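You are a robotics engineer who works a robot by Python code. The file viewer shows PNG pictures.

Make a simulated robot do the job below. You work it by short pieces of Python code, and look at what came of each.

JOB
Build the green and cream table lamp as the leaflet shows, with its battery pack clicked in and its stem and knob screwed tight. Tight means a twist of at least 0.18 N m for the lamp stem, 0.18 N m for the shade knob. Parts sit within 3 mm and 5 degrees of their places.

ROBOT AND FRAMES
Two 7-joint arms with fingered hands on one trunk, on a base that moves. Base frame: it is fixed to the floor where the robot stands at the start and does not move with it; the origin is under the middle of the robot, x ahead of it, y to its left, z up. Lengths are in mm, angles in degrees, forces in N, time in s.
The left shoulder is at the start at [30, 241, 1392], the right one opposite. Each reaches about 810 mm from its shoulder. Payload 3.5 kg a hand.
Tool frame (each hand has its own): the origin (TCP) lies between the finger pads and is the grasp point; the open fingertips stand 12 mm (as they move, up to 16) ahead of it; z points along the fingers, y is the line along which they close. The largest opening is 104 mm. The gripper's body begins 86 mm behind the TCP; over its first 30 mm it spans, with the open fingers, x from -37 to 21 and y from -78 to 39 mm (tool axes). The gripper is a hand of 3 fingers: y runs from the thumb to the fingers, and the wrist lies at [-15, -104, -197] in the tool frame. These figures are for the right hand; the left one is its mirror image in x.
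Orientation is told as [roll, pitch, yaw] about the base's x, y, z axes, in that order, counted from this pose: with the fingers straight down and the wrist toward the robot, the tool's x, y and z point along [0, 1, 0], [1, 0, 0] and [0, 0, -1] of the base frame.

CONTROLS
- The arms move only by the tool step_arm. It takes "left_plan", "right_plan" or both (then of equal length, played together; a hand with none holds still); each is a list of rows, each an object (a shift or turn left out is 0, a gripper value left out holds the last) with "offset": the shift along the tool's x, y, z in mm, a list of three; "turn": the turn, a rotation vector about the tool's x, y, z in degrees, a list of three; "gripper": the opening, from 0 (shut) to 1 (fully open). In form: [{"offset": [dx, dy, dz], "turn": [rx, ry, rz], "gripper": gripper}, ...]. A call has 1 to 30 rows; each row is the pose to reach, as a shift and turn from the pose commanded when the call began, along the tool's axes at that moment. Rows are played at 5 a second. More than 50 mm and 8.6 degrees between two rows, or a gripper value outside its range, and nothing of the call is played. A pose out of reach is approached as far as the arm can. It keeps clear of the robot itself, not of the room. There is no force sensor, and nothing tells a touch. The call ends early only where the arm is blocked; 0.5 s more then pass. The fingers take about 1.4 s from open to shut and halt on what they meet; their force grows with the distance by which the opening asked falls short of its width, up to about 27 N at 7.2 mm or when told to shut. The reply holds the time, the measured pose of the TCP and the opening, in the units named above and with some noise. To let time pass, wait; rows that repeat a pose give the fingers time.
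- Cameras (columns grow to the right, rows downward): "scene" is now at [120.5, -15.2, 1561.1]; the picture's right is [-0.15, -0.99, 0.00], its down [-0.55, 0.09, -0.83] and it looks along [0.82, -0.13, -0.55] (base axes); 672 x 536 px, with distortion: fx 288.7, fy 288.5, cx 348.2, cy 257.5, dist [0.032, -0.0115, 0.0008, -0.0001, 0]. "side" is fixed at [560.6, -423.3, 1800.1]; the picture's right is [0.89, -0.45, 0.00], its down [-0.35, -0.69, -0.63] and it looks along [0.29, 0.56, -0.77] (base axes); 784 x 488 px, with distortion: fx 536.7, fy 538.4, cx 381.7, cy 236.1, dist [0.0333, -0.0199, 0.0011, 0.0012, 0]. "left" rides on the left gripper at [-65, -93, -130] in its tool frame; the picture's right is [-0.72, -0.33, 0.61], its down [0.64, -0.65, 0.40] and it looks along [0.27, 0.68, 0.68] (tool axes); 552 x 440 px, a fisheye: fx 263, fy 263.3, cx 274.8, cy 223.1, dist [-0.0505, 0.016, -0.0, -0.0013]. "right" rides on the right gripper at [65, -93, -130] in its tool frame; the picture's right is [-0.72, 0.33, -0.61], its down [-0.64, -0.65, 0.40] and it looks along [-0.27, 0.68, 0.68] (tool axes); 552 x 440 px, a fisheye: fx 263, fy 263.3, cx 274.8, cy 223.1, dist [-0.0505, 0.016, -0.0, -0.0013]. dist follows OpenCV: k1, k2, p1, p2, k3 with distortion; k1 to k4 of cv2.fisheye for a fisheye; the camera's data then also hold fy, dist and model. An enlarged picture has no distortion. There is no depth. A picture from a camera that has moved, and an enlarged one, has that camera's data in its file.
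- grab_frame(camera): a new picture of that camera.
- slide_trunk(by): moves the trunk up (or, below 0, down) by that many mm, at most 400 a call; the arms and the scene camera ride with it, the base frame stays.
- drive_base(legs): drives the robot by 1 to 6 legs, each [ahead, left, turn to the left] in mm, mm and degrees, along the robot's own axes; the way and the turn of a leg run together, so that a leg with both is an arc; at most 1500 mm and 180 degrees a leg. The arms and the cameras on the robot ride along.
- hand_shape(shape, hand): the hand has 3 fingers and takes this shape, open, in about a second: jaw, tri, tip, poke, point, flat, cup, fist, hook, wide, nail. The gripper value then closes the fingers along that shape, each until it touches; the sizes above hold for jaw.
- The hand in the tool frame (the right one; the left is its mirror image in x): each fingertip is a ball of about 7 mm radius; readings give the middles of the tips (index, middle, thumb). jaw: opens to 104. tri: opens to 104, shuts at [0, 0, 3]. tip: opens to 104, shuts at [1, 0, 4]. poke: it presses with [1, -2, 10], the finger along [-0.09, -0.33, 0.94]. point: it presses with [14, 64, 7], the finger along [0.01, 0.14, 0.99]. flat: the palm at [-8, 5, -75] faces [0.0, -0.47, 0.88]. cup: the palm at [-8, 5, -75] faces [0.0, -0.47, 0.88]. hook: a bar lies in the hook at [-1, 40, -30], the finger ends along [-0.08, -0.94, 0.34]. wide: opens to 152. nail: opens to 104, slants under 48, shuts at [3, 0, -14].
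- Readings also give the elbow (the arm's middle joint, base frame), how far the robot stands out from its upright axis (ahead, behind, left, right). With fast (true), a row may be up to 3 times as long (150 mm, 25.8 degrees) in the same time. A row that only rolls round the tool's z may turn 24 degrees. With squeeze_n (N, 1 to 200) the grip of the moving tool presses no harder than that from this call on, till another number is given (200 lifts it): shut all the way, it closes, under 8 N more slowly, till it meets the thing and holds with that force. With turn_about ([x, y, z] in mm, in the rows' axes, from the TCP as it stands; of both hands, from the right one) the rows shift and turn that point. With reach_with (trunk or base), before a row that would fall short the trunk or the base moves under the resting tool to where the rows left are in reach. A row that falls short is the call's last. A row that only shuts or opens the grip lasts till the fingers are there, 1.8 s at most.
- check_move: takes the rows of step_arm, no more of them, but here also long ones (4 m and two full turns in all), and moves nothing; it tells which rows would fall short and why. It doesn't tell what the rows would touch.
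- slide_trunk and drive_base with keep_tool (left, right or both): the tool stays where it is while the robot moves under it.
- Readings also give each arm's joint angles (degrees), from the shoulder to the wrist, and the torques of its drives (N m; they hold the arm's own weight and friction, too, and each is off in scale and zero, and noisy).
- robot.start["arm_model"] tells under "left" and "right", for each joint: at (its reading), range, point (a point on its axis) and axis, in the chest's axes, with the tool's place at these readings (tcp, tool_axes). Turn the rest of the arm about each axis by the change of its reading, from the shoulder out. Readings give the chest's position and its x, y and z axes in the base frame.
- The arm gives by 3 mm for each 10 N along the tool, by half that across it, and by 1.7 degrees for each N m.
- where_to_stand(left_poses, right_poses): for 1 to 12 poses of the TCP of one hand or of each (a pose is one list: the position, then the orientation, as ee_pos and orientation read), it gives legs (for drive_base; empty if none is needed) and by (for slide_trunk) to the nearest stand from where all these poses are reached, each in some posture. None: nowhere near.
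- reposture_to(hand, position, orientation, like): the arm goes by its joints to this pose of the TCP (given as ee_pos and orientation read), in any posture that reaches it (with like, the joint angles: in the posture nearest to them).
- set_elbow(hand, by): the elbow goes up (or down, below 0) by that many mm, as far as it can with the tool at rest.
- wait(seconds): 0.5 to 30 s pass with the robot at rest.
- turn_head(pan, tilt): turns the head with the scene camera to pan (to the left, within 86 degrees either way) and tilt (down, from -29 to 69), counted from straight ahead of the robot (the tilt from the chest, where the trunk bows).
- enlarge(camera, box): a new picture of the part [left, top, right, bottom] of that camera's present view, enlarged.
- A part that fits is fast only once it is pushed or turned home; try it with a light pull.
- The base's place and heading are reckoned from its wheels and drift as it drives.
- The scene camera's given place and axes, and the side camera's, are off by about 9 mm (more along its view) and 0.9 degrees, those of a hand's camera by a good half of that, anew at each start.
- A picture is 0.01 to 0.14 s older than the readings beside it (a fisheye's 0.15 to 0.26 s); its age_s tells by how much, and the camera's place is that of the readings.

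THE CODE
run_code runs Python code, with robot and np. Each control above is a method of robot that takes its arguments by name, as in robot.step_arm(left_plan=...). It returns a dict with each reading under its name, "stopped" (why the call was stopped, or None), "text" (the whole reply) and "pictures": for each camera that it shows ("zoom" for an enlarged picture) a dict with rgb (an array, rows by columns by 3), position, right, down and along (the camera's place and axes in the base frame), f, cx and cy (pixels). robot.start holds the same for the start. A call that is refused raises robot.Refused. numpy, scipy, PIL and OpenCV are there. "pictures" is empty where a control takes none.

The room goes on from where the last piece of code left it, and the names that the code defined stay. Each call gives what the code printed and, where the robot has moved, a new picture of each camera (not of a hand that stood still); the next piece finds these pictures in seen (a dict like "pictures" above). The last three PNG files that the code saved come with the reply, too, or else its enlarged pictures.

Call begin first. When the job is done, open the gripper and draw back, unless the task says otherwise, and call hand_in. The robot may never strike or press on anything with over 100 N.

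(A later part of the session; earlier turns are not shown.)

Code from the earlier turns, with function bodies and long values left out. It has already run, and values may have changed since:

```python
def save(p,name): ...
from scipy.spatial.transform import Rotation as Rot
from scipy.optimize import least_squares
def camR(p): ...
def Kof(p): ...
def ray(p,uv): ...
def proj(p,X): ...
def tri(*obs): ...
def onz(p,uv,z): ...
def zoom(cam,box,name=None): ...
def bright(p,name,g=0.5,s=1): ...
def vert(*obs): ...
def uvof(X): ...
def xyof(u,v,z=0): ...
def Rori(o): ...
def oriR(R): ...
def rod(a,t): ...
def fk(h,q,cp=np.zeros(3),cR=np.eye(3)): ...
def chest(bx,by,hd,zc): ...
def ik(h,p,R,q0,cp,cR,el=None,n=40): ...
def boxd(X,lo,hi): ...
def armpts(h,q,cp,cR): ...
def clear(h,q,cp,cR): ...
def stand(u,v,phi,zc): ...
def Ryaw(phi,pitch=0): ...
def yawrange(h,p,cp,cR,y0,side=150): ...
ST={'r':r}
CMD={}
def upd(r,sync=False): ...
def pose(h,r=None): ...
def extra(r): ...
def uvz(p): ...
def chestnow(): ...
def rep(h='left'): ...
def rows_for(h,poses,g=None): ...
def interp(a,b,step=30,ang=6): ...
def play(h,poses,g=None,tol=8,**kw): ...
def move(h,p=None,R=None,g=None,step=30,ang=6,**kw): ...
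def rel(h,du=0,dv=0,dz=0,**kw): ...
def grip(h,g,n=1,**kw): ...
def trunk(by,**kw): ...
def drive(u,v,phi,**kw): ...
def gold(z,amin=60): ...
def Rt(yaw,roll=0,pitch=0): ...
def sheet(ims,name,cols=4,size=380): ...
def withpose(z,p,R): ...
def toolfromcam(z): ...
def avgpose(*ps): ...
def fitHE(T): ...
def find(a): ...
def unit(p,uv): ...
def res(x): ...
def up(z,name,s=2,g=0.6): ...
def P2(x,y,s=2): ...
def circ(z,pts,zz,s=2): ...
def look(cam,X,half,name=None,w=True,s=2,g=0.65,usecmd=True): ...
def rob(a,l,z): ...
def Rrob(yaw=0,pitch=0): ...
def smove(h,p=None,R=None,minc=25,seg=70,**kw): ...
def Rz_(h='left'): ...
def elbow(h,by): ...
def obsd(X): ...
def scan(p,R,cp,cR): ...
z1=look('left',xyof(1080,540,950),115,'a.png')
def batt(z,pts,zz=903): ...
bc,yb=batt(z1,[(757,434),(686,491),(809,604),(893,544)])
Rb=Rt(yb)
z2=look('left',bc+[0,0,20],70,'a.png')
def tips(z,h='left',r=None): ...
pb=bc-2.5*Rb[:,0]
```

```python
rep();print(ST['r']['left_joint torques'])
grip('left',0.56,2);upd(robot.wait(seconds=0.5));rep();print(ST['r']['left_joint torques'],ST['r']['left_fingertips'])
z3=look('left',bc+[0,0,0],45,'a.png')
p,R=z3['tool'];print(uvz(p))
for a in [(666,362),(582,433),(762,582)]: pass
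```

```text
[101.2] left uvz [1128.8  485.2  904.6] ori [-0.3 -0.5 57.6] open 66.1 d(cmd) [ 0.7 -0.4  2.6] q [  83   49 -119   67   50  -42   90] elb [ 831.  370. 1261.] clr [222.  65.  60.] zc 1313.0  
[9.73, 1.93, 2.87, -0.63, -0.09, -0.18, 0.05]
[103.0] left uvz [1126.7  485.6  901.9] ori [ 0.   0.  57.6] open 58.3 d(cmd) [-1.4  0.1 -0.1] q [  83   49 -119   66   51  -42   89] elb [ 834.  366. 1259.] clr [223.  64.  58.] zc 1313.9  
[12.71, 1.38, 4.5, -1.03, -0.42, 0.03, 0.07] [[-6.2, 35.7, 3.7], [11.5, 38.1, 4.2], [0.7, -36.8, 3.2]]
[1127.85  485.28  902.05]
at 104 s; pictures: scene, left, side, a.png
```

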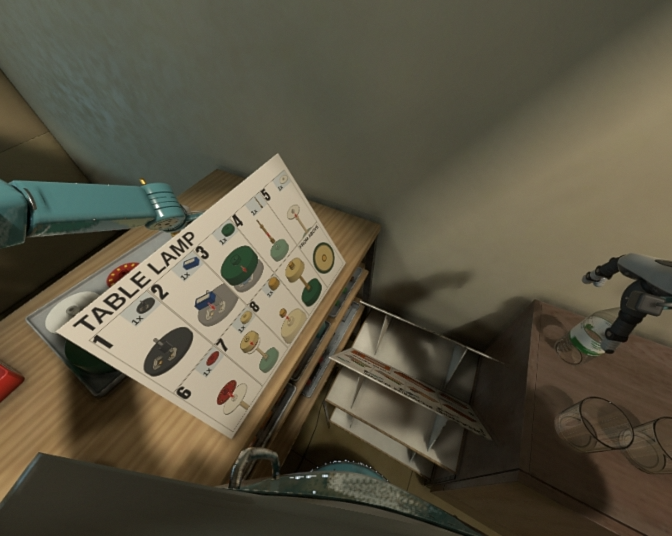

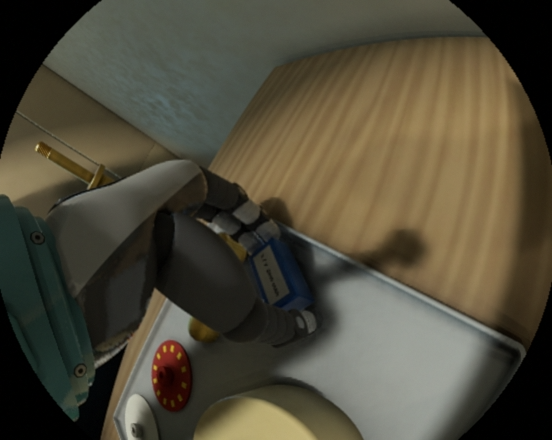

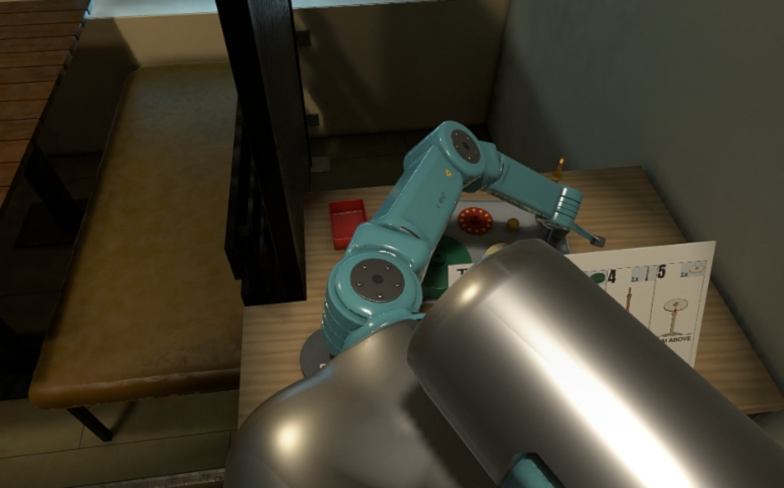

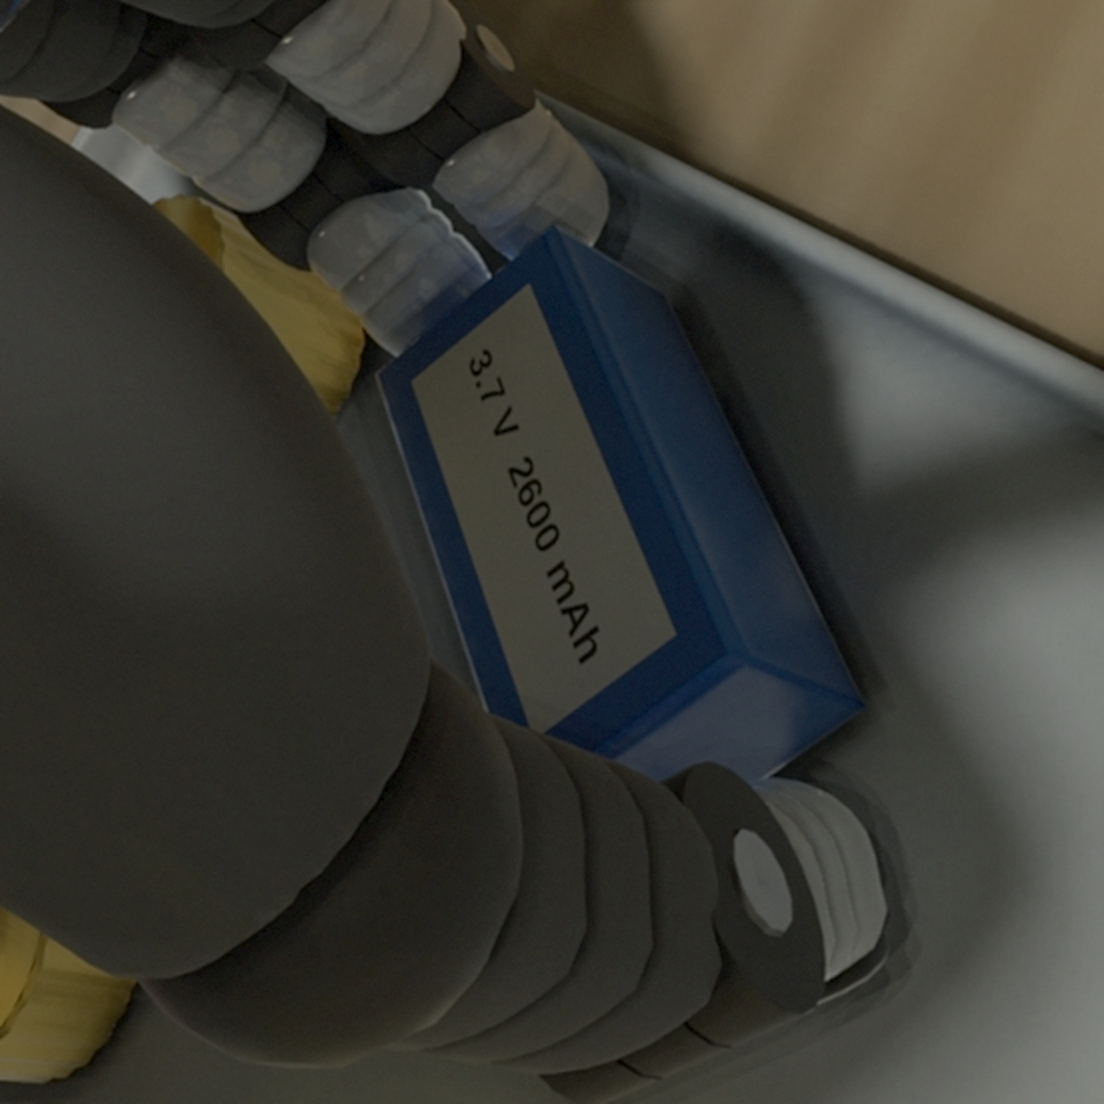

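```python
grip('left',0.0,1,squeeze_n=15);upd(robot.wait(seconds=0.5));rep();print(ST['r']['left_fingertips'])
z4=look('left',bc,45,'a.png')
rel('left',dz=15,step=5)
move('left',CMD['left'][0]-15*Rb[:,0]-15*Rb[:,1]+[0,0,35],step=12);rep();print(ST['r']['left_fingertips'])
z5=look('left',CMD['left'][0],45,'b.png')
```

```text
[105.3] left uvz [1126.6  485.7  901.6] ori [ 0.   0.  57.6] open 45.0 d(cmd) [-1.5  0.1 -0.4] q [  83   49 -119   66   51  -42   89] elb [ 834.  366. 1261.] clr [223.  64.  57.] zc 1313.9  
[[-6.0, 28.5, 3.7], [11.2, 29.5, 2.6], [0.0, -30.7, 1.9]]
[108.0] left uvz [1132.6  464.5  951.5] ori [ 0.   0.  57.6] open 45.0 d(cmd) [-0.2 -0.3 -0.5] q [  91   52 -119   77   52  -50   90] elb [ 821.  378. 1289.] clr [209.  58. 106.] zc 1311.4  ["left joints allow a turn about the tool's z of: [30.0, -70.0]"]
[[-6.0, 28.5, 3.7], [11.2, 29.5, 2.6], [0.0, -30.7, 1.9]]
at 109 s; pictures: scene, left, side, a.png, b.png
```

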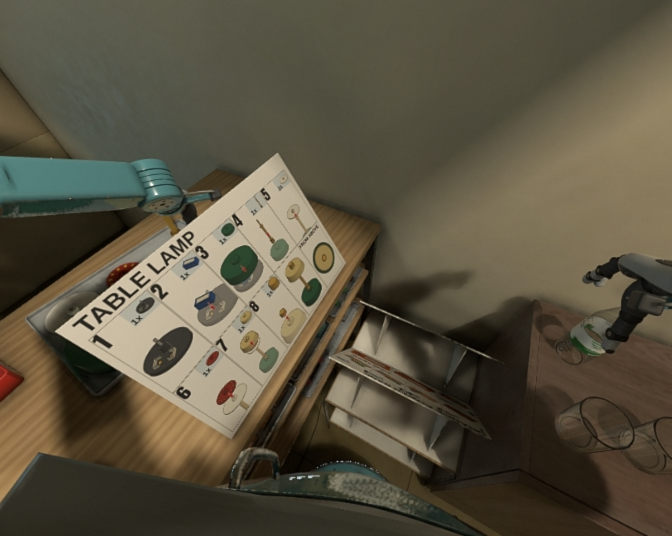

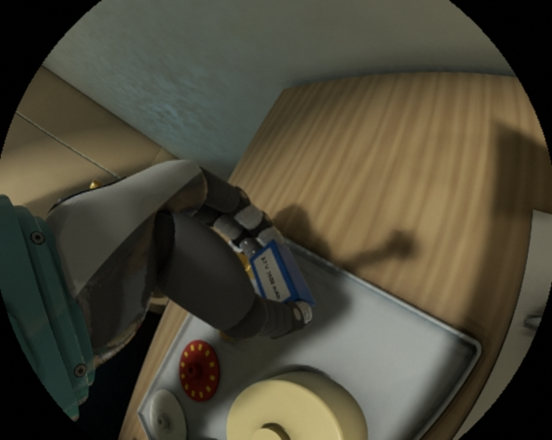

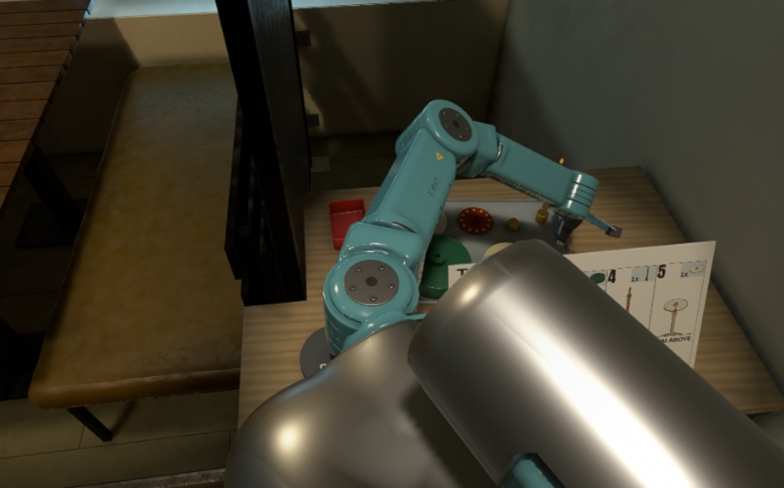

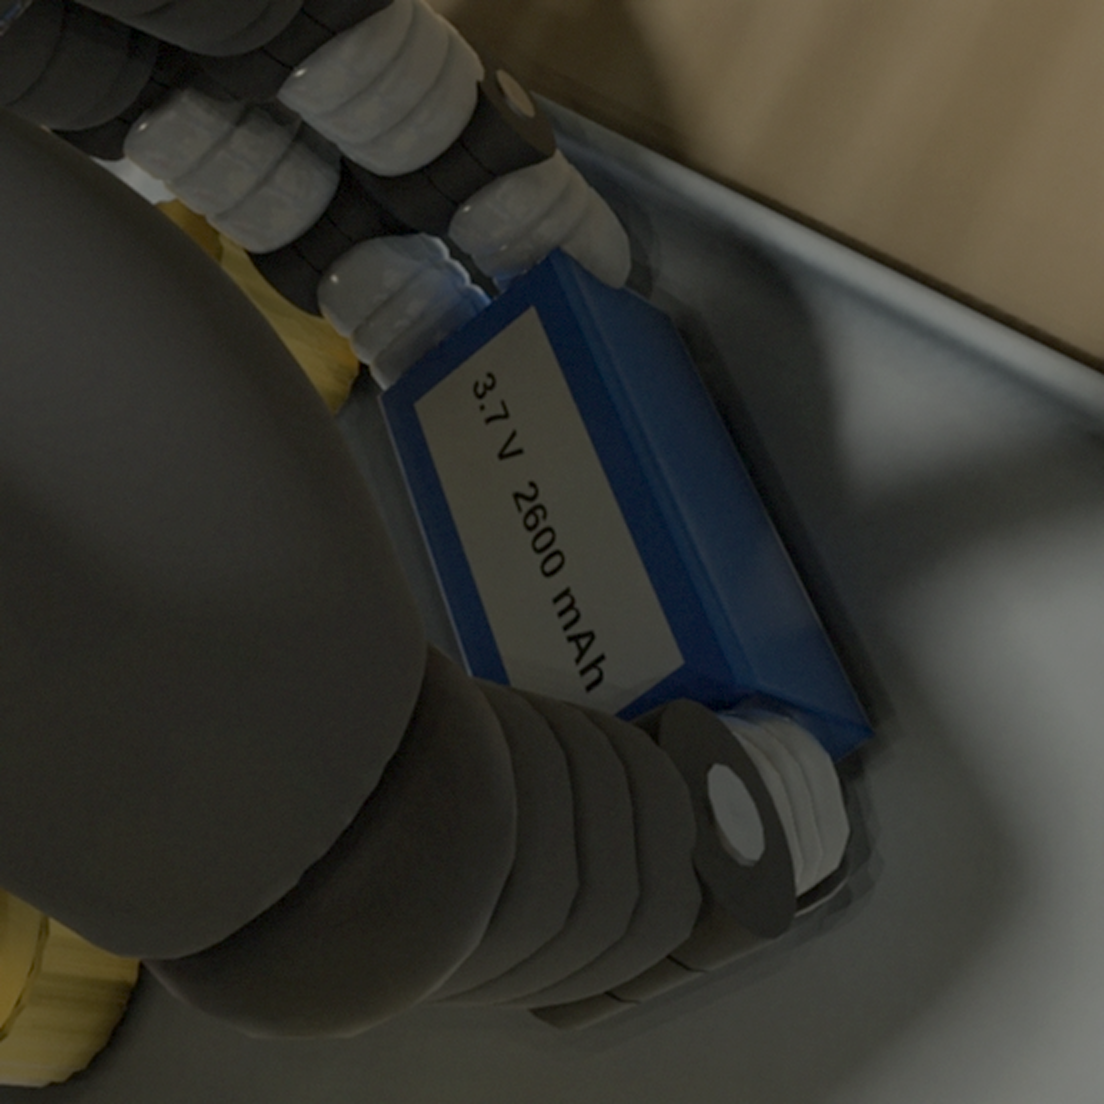

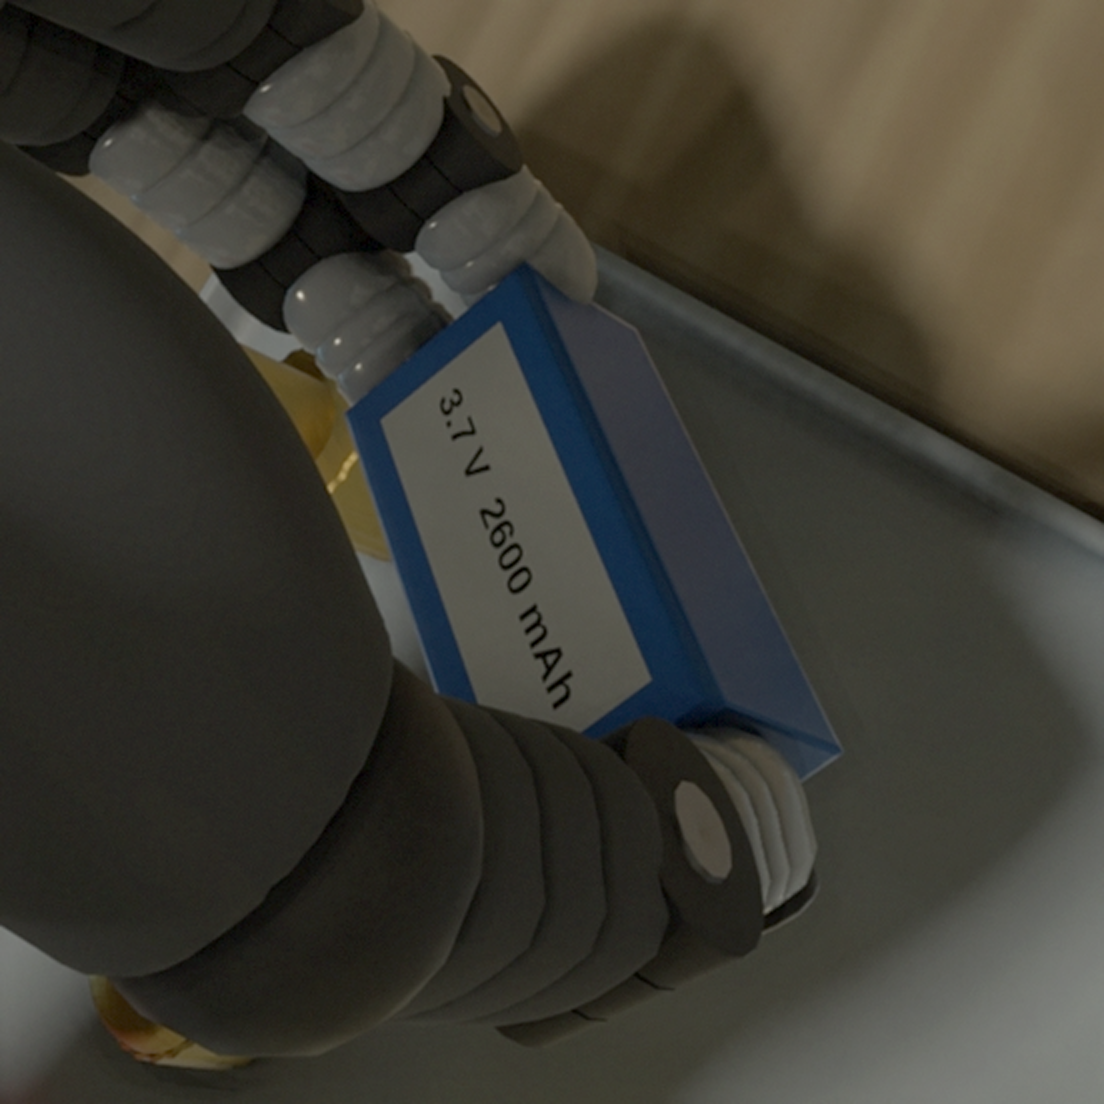

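```python
def drivecheck(u,v,phi):
    x,y,hd=ST['r']['robot x, y, heading'];u0,v0=uvof([x,y,0]);zc=ST['r']['chest position'][2];out={}
    for h in ['left','right']:
        out[h]=np.min([clear(h,ST['r'][h+'_joint angles'],*stand(u0+(u-u0)*t,v0+(v-v0)*t,hd+21+(phi-hd-21)*t,zc)) for t in np.linspace(0,1,12)],0).round()
    return out
def sdrive(u,v,phi,minc=35):
    c=drivecheck(u,v,phi)
    if min(c['left'].min(),c['right'].min())<minc: raise RuntimeError(f'drive not started {c}')
    return drive(u,v,phi)
smove('left',xyof(1070,470,1010),Rb,seg=45)
smove('left',xyof(990,490,1090),Rt(45));rep()
trunk(140);rep()
drive(735,-145,30,keep_tool='left');rep()
smove('left',rob(440,280,1250),Rrob());rep()
print(drivecheck(620,-155,45))
```

```text
[112.0] left uvz [ 989.9  489.8 1091.8] ori [ 0.   0.  45.1] open 44.2 d(cmd) [-0.1 -0.2  1.8] q [ 110   90 -111  109   59  -62   54] elb [ 629.  397. 1308.] clr [ 41.  98. 246.] zc 1311.5  ["left joints allow a turn about the tool's z of: [140.0, -160.0]"]
trunk [638.0, -390.6, 1450.4] None []
[114.3] left uvz [ 989.8  488.5 1229.5] ori [-0.   0.1 45.2] open 44.1 d(cmd) [0. 0. 0.] q [ 64  87 -67 105  59 -62  53] elb [ 630.  398. 1445.] clr [ 40. 207. 383.] zc 1450.4  
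base [ 738.1  -145.88] 29.9 None []
[116.9] left uvz [ 990.4  490.5 1229.7] ori [-0.1  0.  45.1] open 44.1 d(cmd) [0. 0. 0.] q [ 69  65 -65  92  56 -68  44] elb [ 631.  373. 1409.] clr [ 62. 209. 385.] zc 1451.9  
[119.6] left uvz [ 979.6  314.3 1249.1] ori [ 0.3  0.  29.9] open 44.1 d(cmd) [-0.3 -1.8 -0.9] q [ 67  67 -63 126  54 -79  57] elb [ 622.  374. 1408.] clr [ 58. 138. 405.] zc 1451.9  ["left joints allow a turn about the tool's z of: [210.0, -120.0]"]
{'left': array([ 55., 138., 406.]), 'right': array([712., 360., 411.])}
at 120 s; pictures: scene, right, left, side
```

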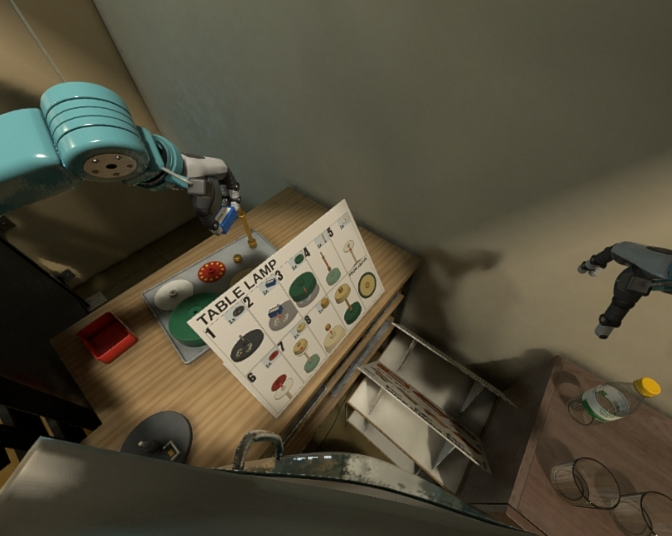

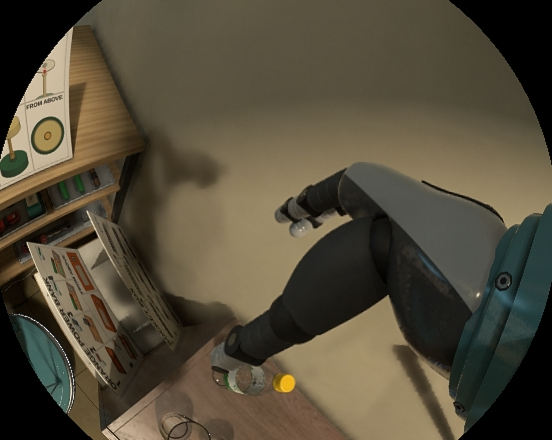

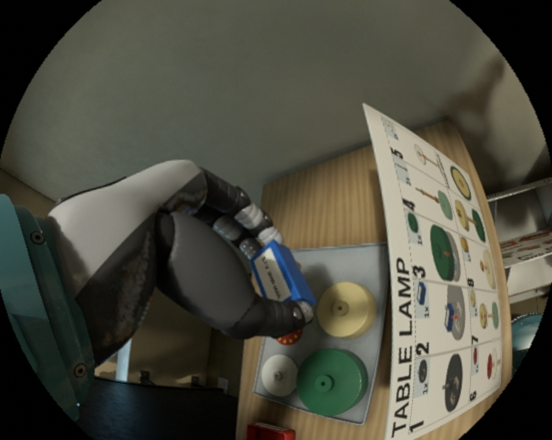

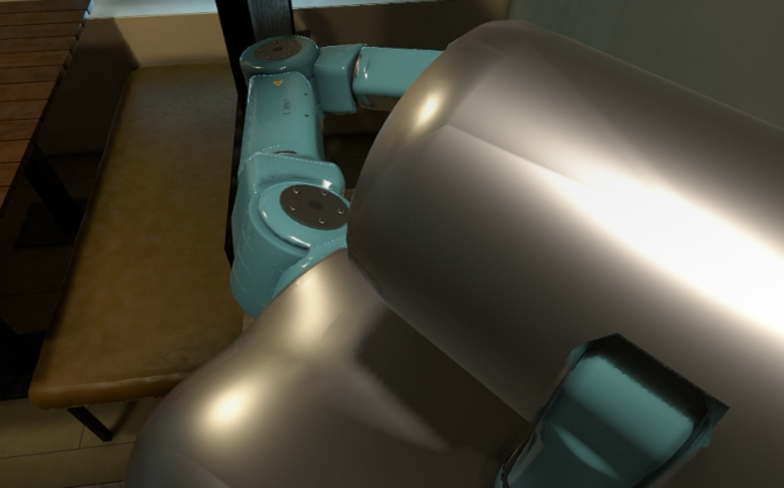

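```python
elbow('left',-80)
sdrive(620,-158,45);sdrive(505,-150,60);rep()
smove('left',xyof(600,270,1130),Rt(30))
trunk(-70)
smove('left',xyof(635,250,1000),Rt(0));rep()
z6=look('left',xyof(651,240,910),75,'a.png')
```

```text
[120.9] left uvz [ 979.7  314.4 1249. ] ori [ 0.   0.  29.8] open 44.1 d(cmd) [-0.3 -1.8 -1. ] q [ 41  54 -30 126  47 -93  45] elb [ 642.  352. 1323.] clr [ 88. 137. 386.] zc 1452.3  
base [ 618.93 -160.78] 44.5 None []
base [ 504.52 -147.92] 60.4 None []
[124.7] left uvz [ 482.7  371.1 1249.6] ori [ 0.1 -0.  60.3] open 44.0 d(cmd) [0. 0. 0.] q [ 41  54 -30 126  47 -93  46] elb [ 168.  230. 1324.] clr [ 77. 360. 405.] zc 1452.5  
trunk [425.2, -312.9, 1382.4] None []
[132.6] left uvz [635.7 248.5 999.3] ori [-0.1 -0.2 -0. ] open 44.0 d(cmd) [ 0.7 -1.5 -0.7] q [ 34  33 -51 106  51 -63  -9] elb [ 260.  206. 1167.] clr [166. 162. 153.] zc 1382.4  ["left joints allow a turn about the tool's z of: [170.0, -110.0]"]
at 133 s; pictures: scene, right, left, side, a.png
```

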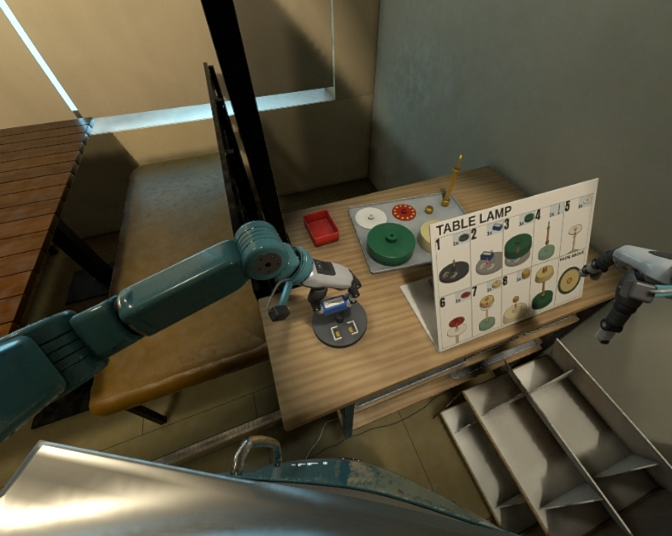

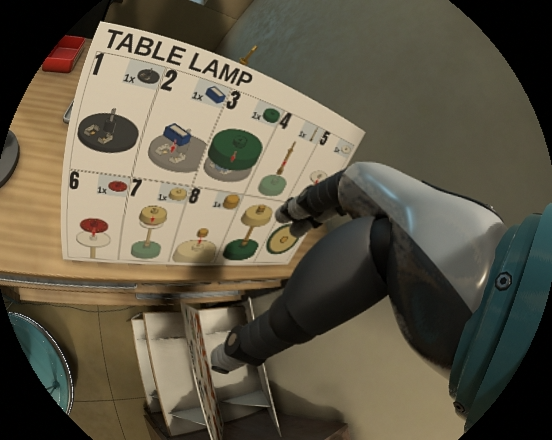

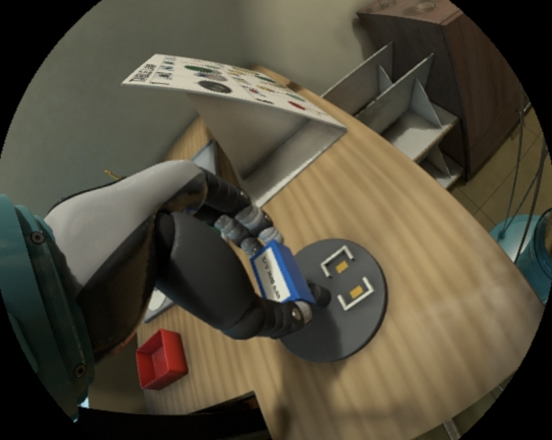

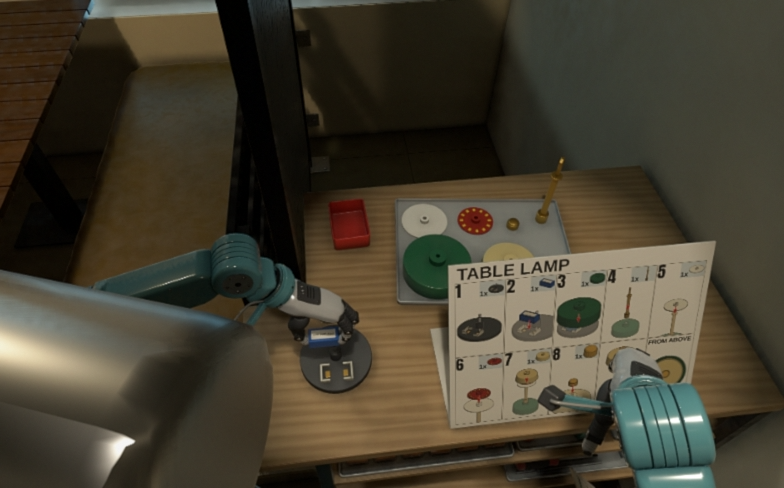

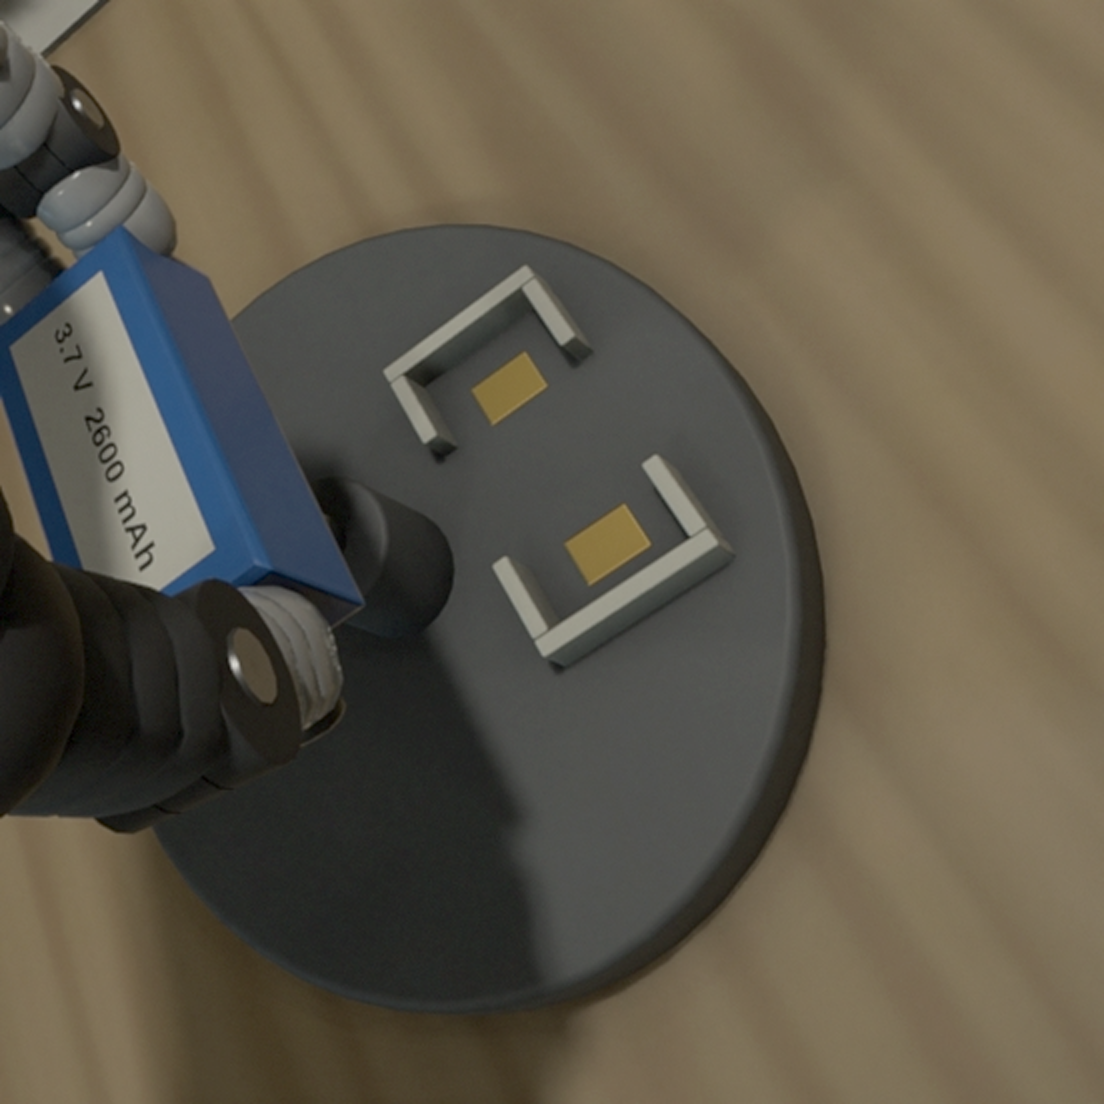

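```python
def bay(z):
    g=sorted(gold(z,200),key=lambda a:uvof(onz(z,a[:2],893.2))[0]);X=[onz(z,a[:2],893.2) for a in g]
    print([uvz(x) for x in X]);return X
X=bay(z6)
for a in [(383,371),(527,265),(546,657),(719,543)]: print(uvz(onz(z6,P2(*a),901.4)))
z7=look('left',CMD['left'][0]-[0,0,8],35,'a.png',w=False)
zs=look('scene',CMD['left'][0]-[0,0,30],60,'b.png',w=False)
zd=look('side',CMD['left'][0]-[0,0,30],60,'c.png',w=False,s=1.5)
```

```text
[array([634.26, 230.72, 893.2 ]), array([666.43, 230.19, 893.2 ])]
[679.46 246.26 901.4 ]
[678.84 214.05 901.4 ]
[622.1  246.85 901.4 ]
[621.83 215.03 901.4 ]
at 133 s; pictures: a.png, b.png, c.png
```

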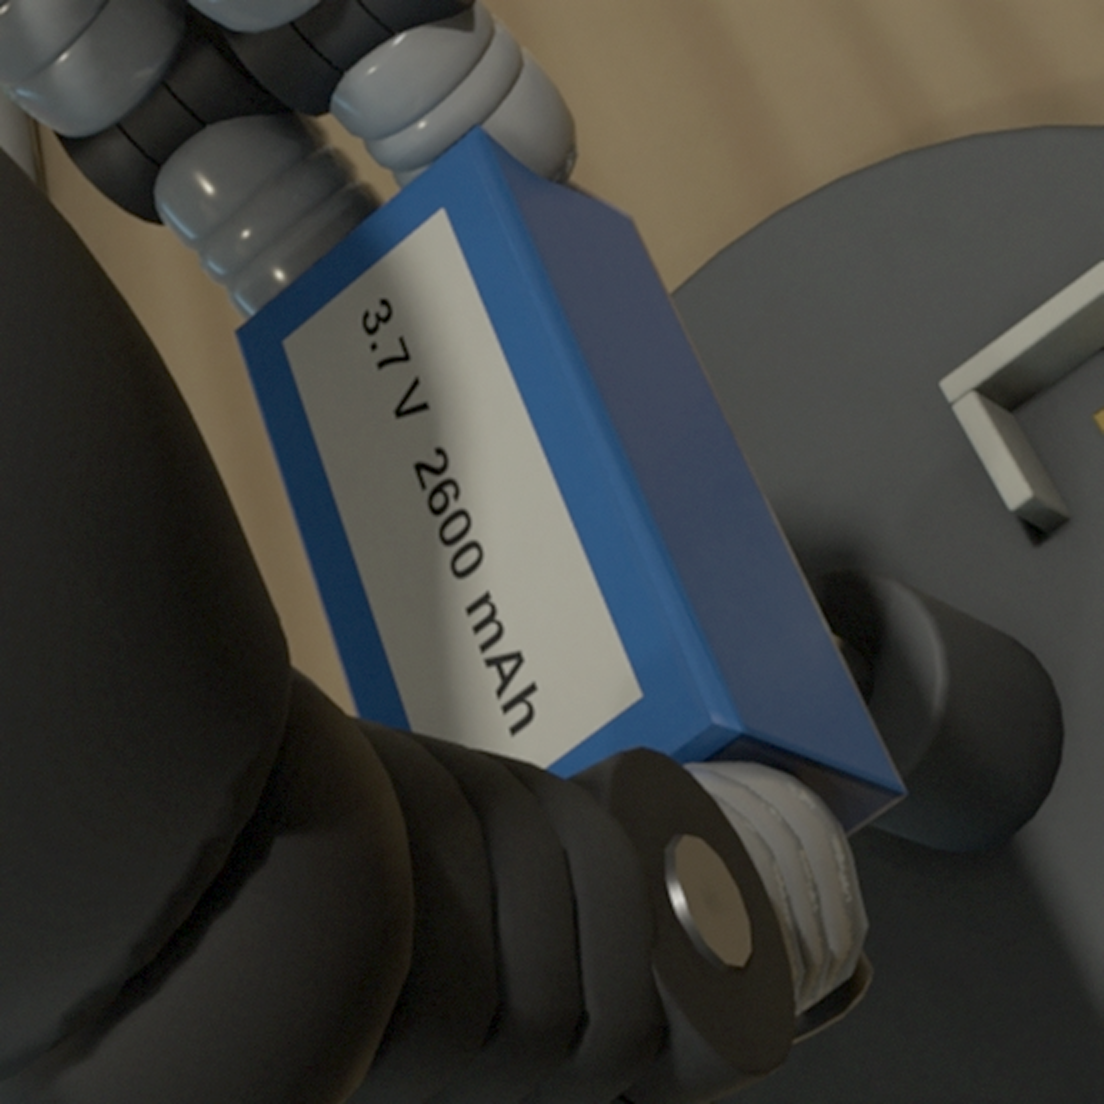

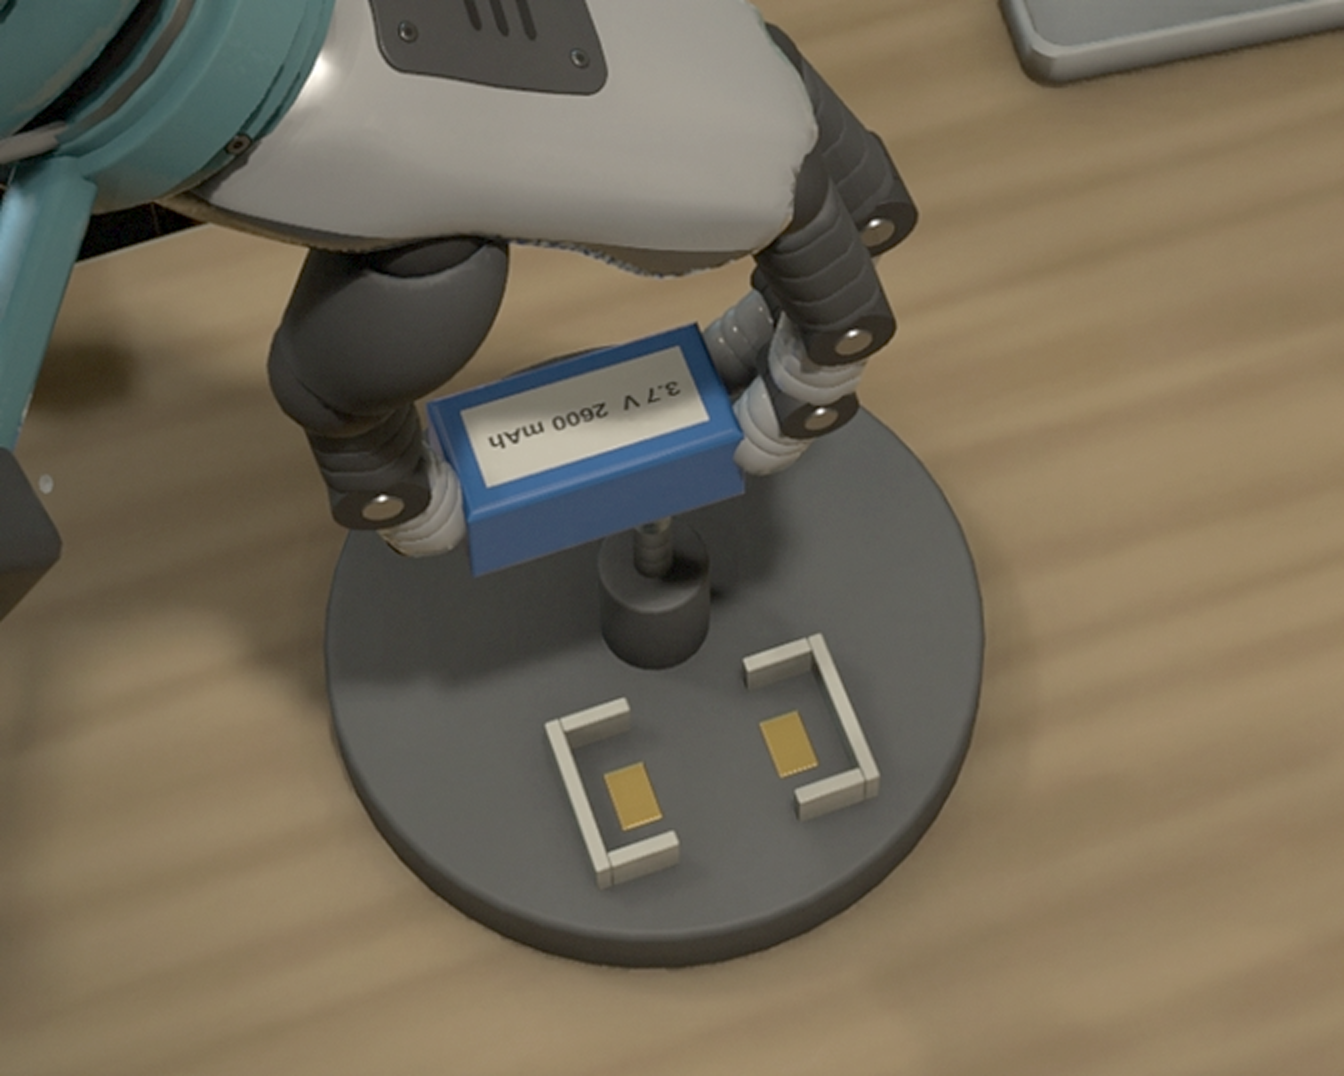

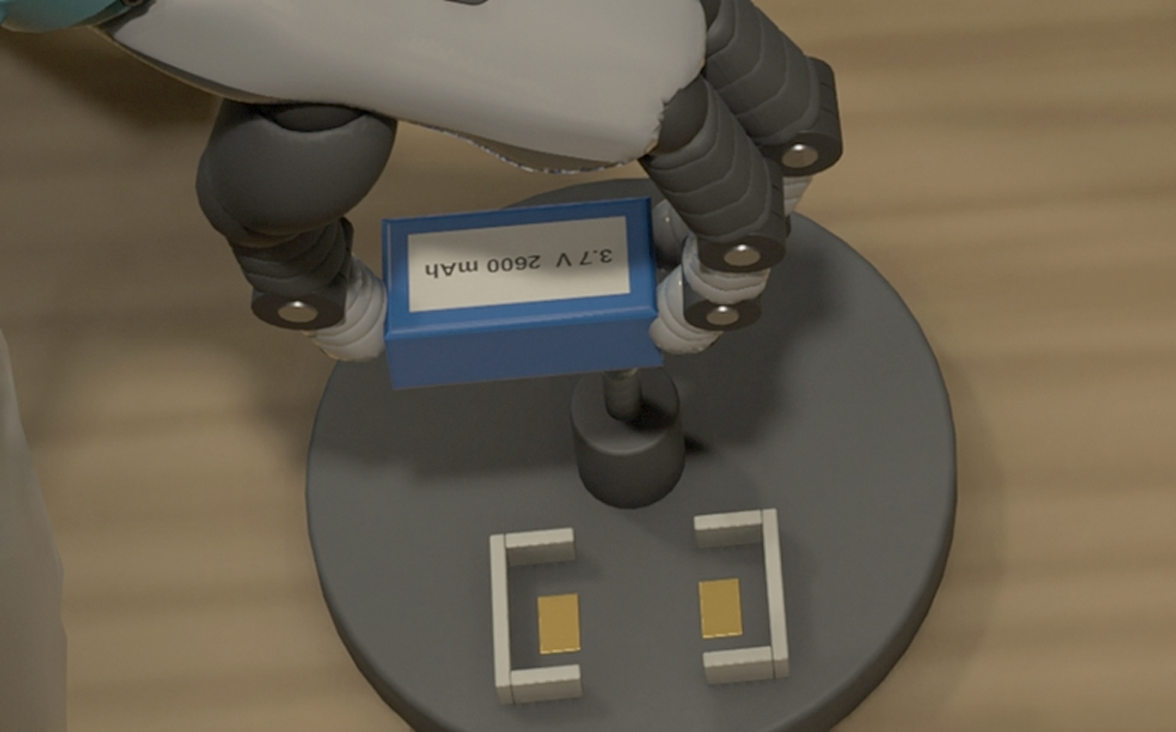

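```python
BAY=xyof(650.45,230.5,892.6);yB=-0.75
def bayp(a,b,z): return BAY+rod([0,0,1],np.radians(yB))@xyof(a,b,0)+[0,0,z-892.6]
def tie(z,X,uv,sp=9,sr=0.9):
    R0=Rot.from_matrix(camR(z)).as_matrix()
    def f(x):
        y=withpose(z,z['position']+x[:3],R0@Rot.from_rotvec(np.radians(x[3:])).as_matrix())
        return np.r_[(proj(y,X)-uv).ravel()/0.7,x[:3]/sp,x[3:]/sr]
    s=least_squares(f,np.zeros(6));print('tie',s.x,np.abs(s.fun[:-6]).max()*0.7)
    return withpose(z,z['position']+s.x[:3],R0@Rot.from_rotvec(np.radians(s.x[3:])).as_matrix())
Xp=np.array([bayp(-16.1,0,893.2),bayp(16.1,0,893.2),bayp(28.6,16.1,901.4),bayp(28.6,-16.1,901.4),bayp(-28.6,16.1,901.4),bayp(-28.6,-16.1,901.4)])
def goldsorted(z): return [a[:2] for a in sorted(gold(z,200),key=lambda a:uvof(onz(z,a[:2],893.2))[0])]
print(goldsorted(zs),goldsorted(zd))
zsT=tie(zs,Xp,np.array([P2(633,795),P2(788,744)]+[P2(*a) for a in [(821,633),(880,777),(545,722),(596,871)]]))
zdT=tie(zd,Xp,np.array([P2(559,623,1.5),P2(720,607,1.5)]+[P2(*a,1.5) for a in [(775,508),(788,659),(490,535),(497,686)]]))
def boxfit(obs,p,R,dims=(24.2,49.6,19.5)):
    def f(x):
        Rb_=R@Rot.from_rotvec(np.radians(x[3:6])).as_matrix();o=[]
        for z,c,uv in obs:
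            X=p+R@x[:3]+Rb_@(np.array(c)*x[6:]/2);o.append((proj(z,X)-uv)*np.linalg.norm(X-z['position'])/z['f']/(0.15 if 'tool' in z else 0.5))
        return np.r_[np.concatenate(o),(x[6:]-dims)/0.4]
    s=least_squares(f,np.r_[0,0,8,0,0,0,dims]);print('box',s.x,np.abs(s.fun).max());return s.x
ob7=[(z7,(-1,1,-1),P2(478,125)),(z7,(1,1,-1),P2(235,331)),(z7,(-1,1,1),P2(634,218)),(z7,(-1,-1,1),P2(908,793)),(z7,(-1,-1,-1),P2(726,728))]
obs_=[(zsT,(1,1,-1),P2(698,322)),(zsT,(1,-1,-1),P2(427,402)),(zsT,(-1,-1,1),P2(474,576)),(zsT,(-1,1,1),P2(745,492)),(zdT,(1,1,-1),P2(651,197,1.5)),(zdT,(1,-1,-1),P2(382,219,1.5)),(zdT,(-1,-1,1),P2(391,390,1.5)),(zdT,(-1,1,1),P2(662,365,1.5))]
xb=boxfit(ob7,*z7['tool']);xb2=boxfit(ob7+obs_,*z7['tool'])
```

```text
[(np.float64(316.14620799562545), np.float64(398.0063628253388)), (np.float64(393.98564434518374), np.float64(371.90471670764305))] [(np.float64(372.2504399397437), np.float64(415.61727564530423)), (np.float64(479.94346026395806), np.float64(405.33934273706984))]
tie [ 1.31 -5.14 -1.46 -0.16  0.91  0.09] 0.452776705700046
tie [-3.63 -1.62  2.92 -0.11  0.94  0.32] 0.6309228925796333
box [ 2.93 -1.42  7.01  1.46 -1.72  1.26 24.57 49.49 19.26] 1.6979625585947122
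box [ 3.42 -0.65  8.22  1.28 -1.76  1.14 24.63 49.89 19.45] 2.181358946113538
at 133 s; pictures: none, as the robot has not moved
```

```python
xb_=(xb+2*xb2)/3;tb=xb_[:3];Rbt=Rot.from_rotvec(np.radians(xb_[3:6])).as_matrix()
Rp=Rt(yB)@Rbt.T
def tool_for_batt(zbot,du=0,dv=0): return BAY*[1,1,0]+xyof(du,dv,zbot+9.7)-Rp@tb
smove('left',tool_for_batt(965),Rp)
smove('left',tool_for_batt(904.5),Rp,step=12);rep()
z8=look('left',BAY+[0,0,14],42,'a.png');print(uvz(z8['tool'][0]-CMD['left'][0]))
zs=look('scene',BAY+[0,0,14],45,'b.png',w=False)
zd=look('side',BAY+[0,0,14],45,'c.png',w=False,s=1.5)
```

```text
[135.3] left uvz [652.2 227.3 921.7] ori [ 1.5 -1.2  0.5] open 44.0 d(cmd) [ 1.   0.3 -0.2] q [ 28  28 -55  98  42 -52 -10] elb [ 270.  176. 1140.] clr [195. 150.  76.] zc 1382.4  ["left joints allow a turn about the tool's z of: [170.0, -80.0]"]
[ 0.95 -0.22 -0.15]
at 136 s; pictures: scene, left, side, a.png, b.png, c.png
```

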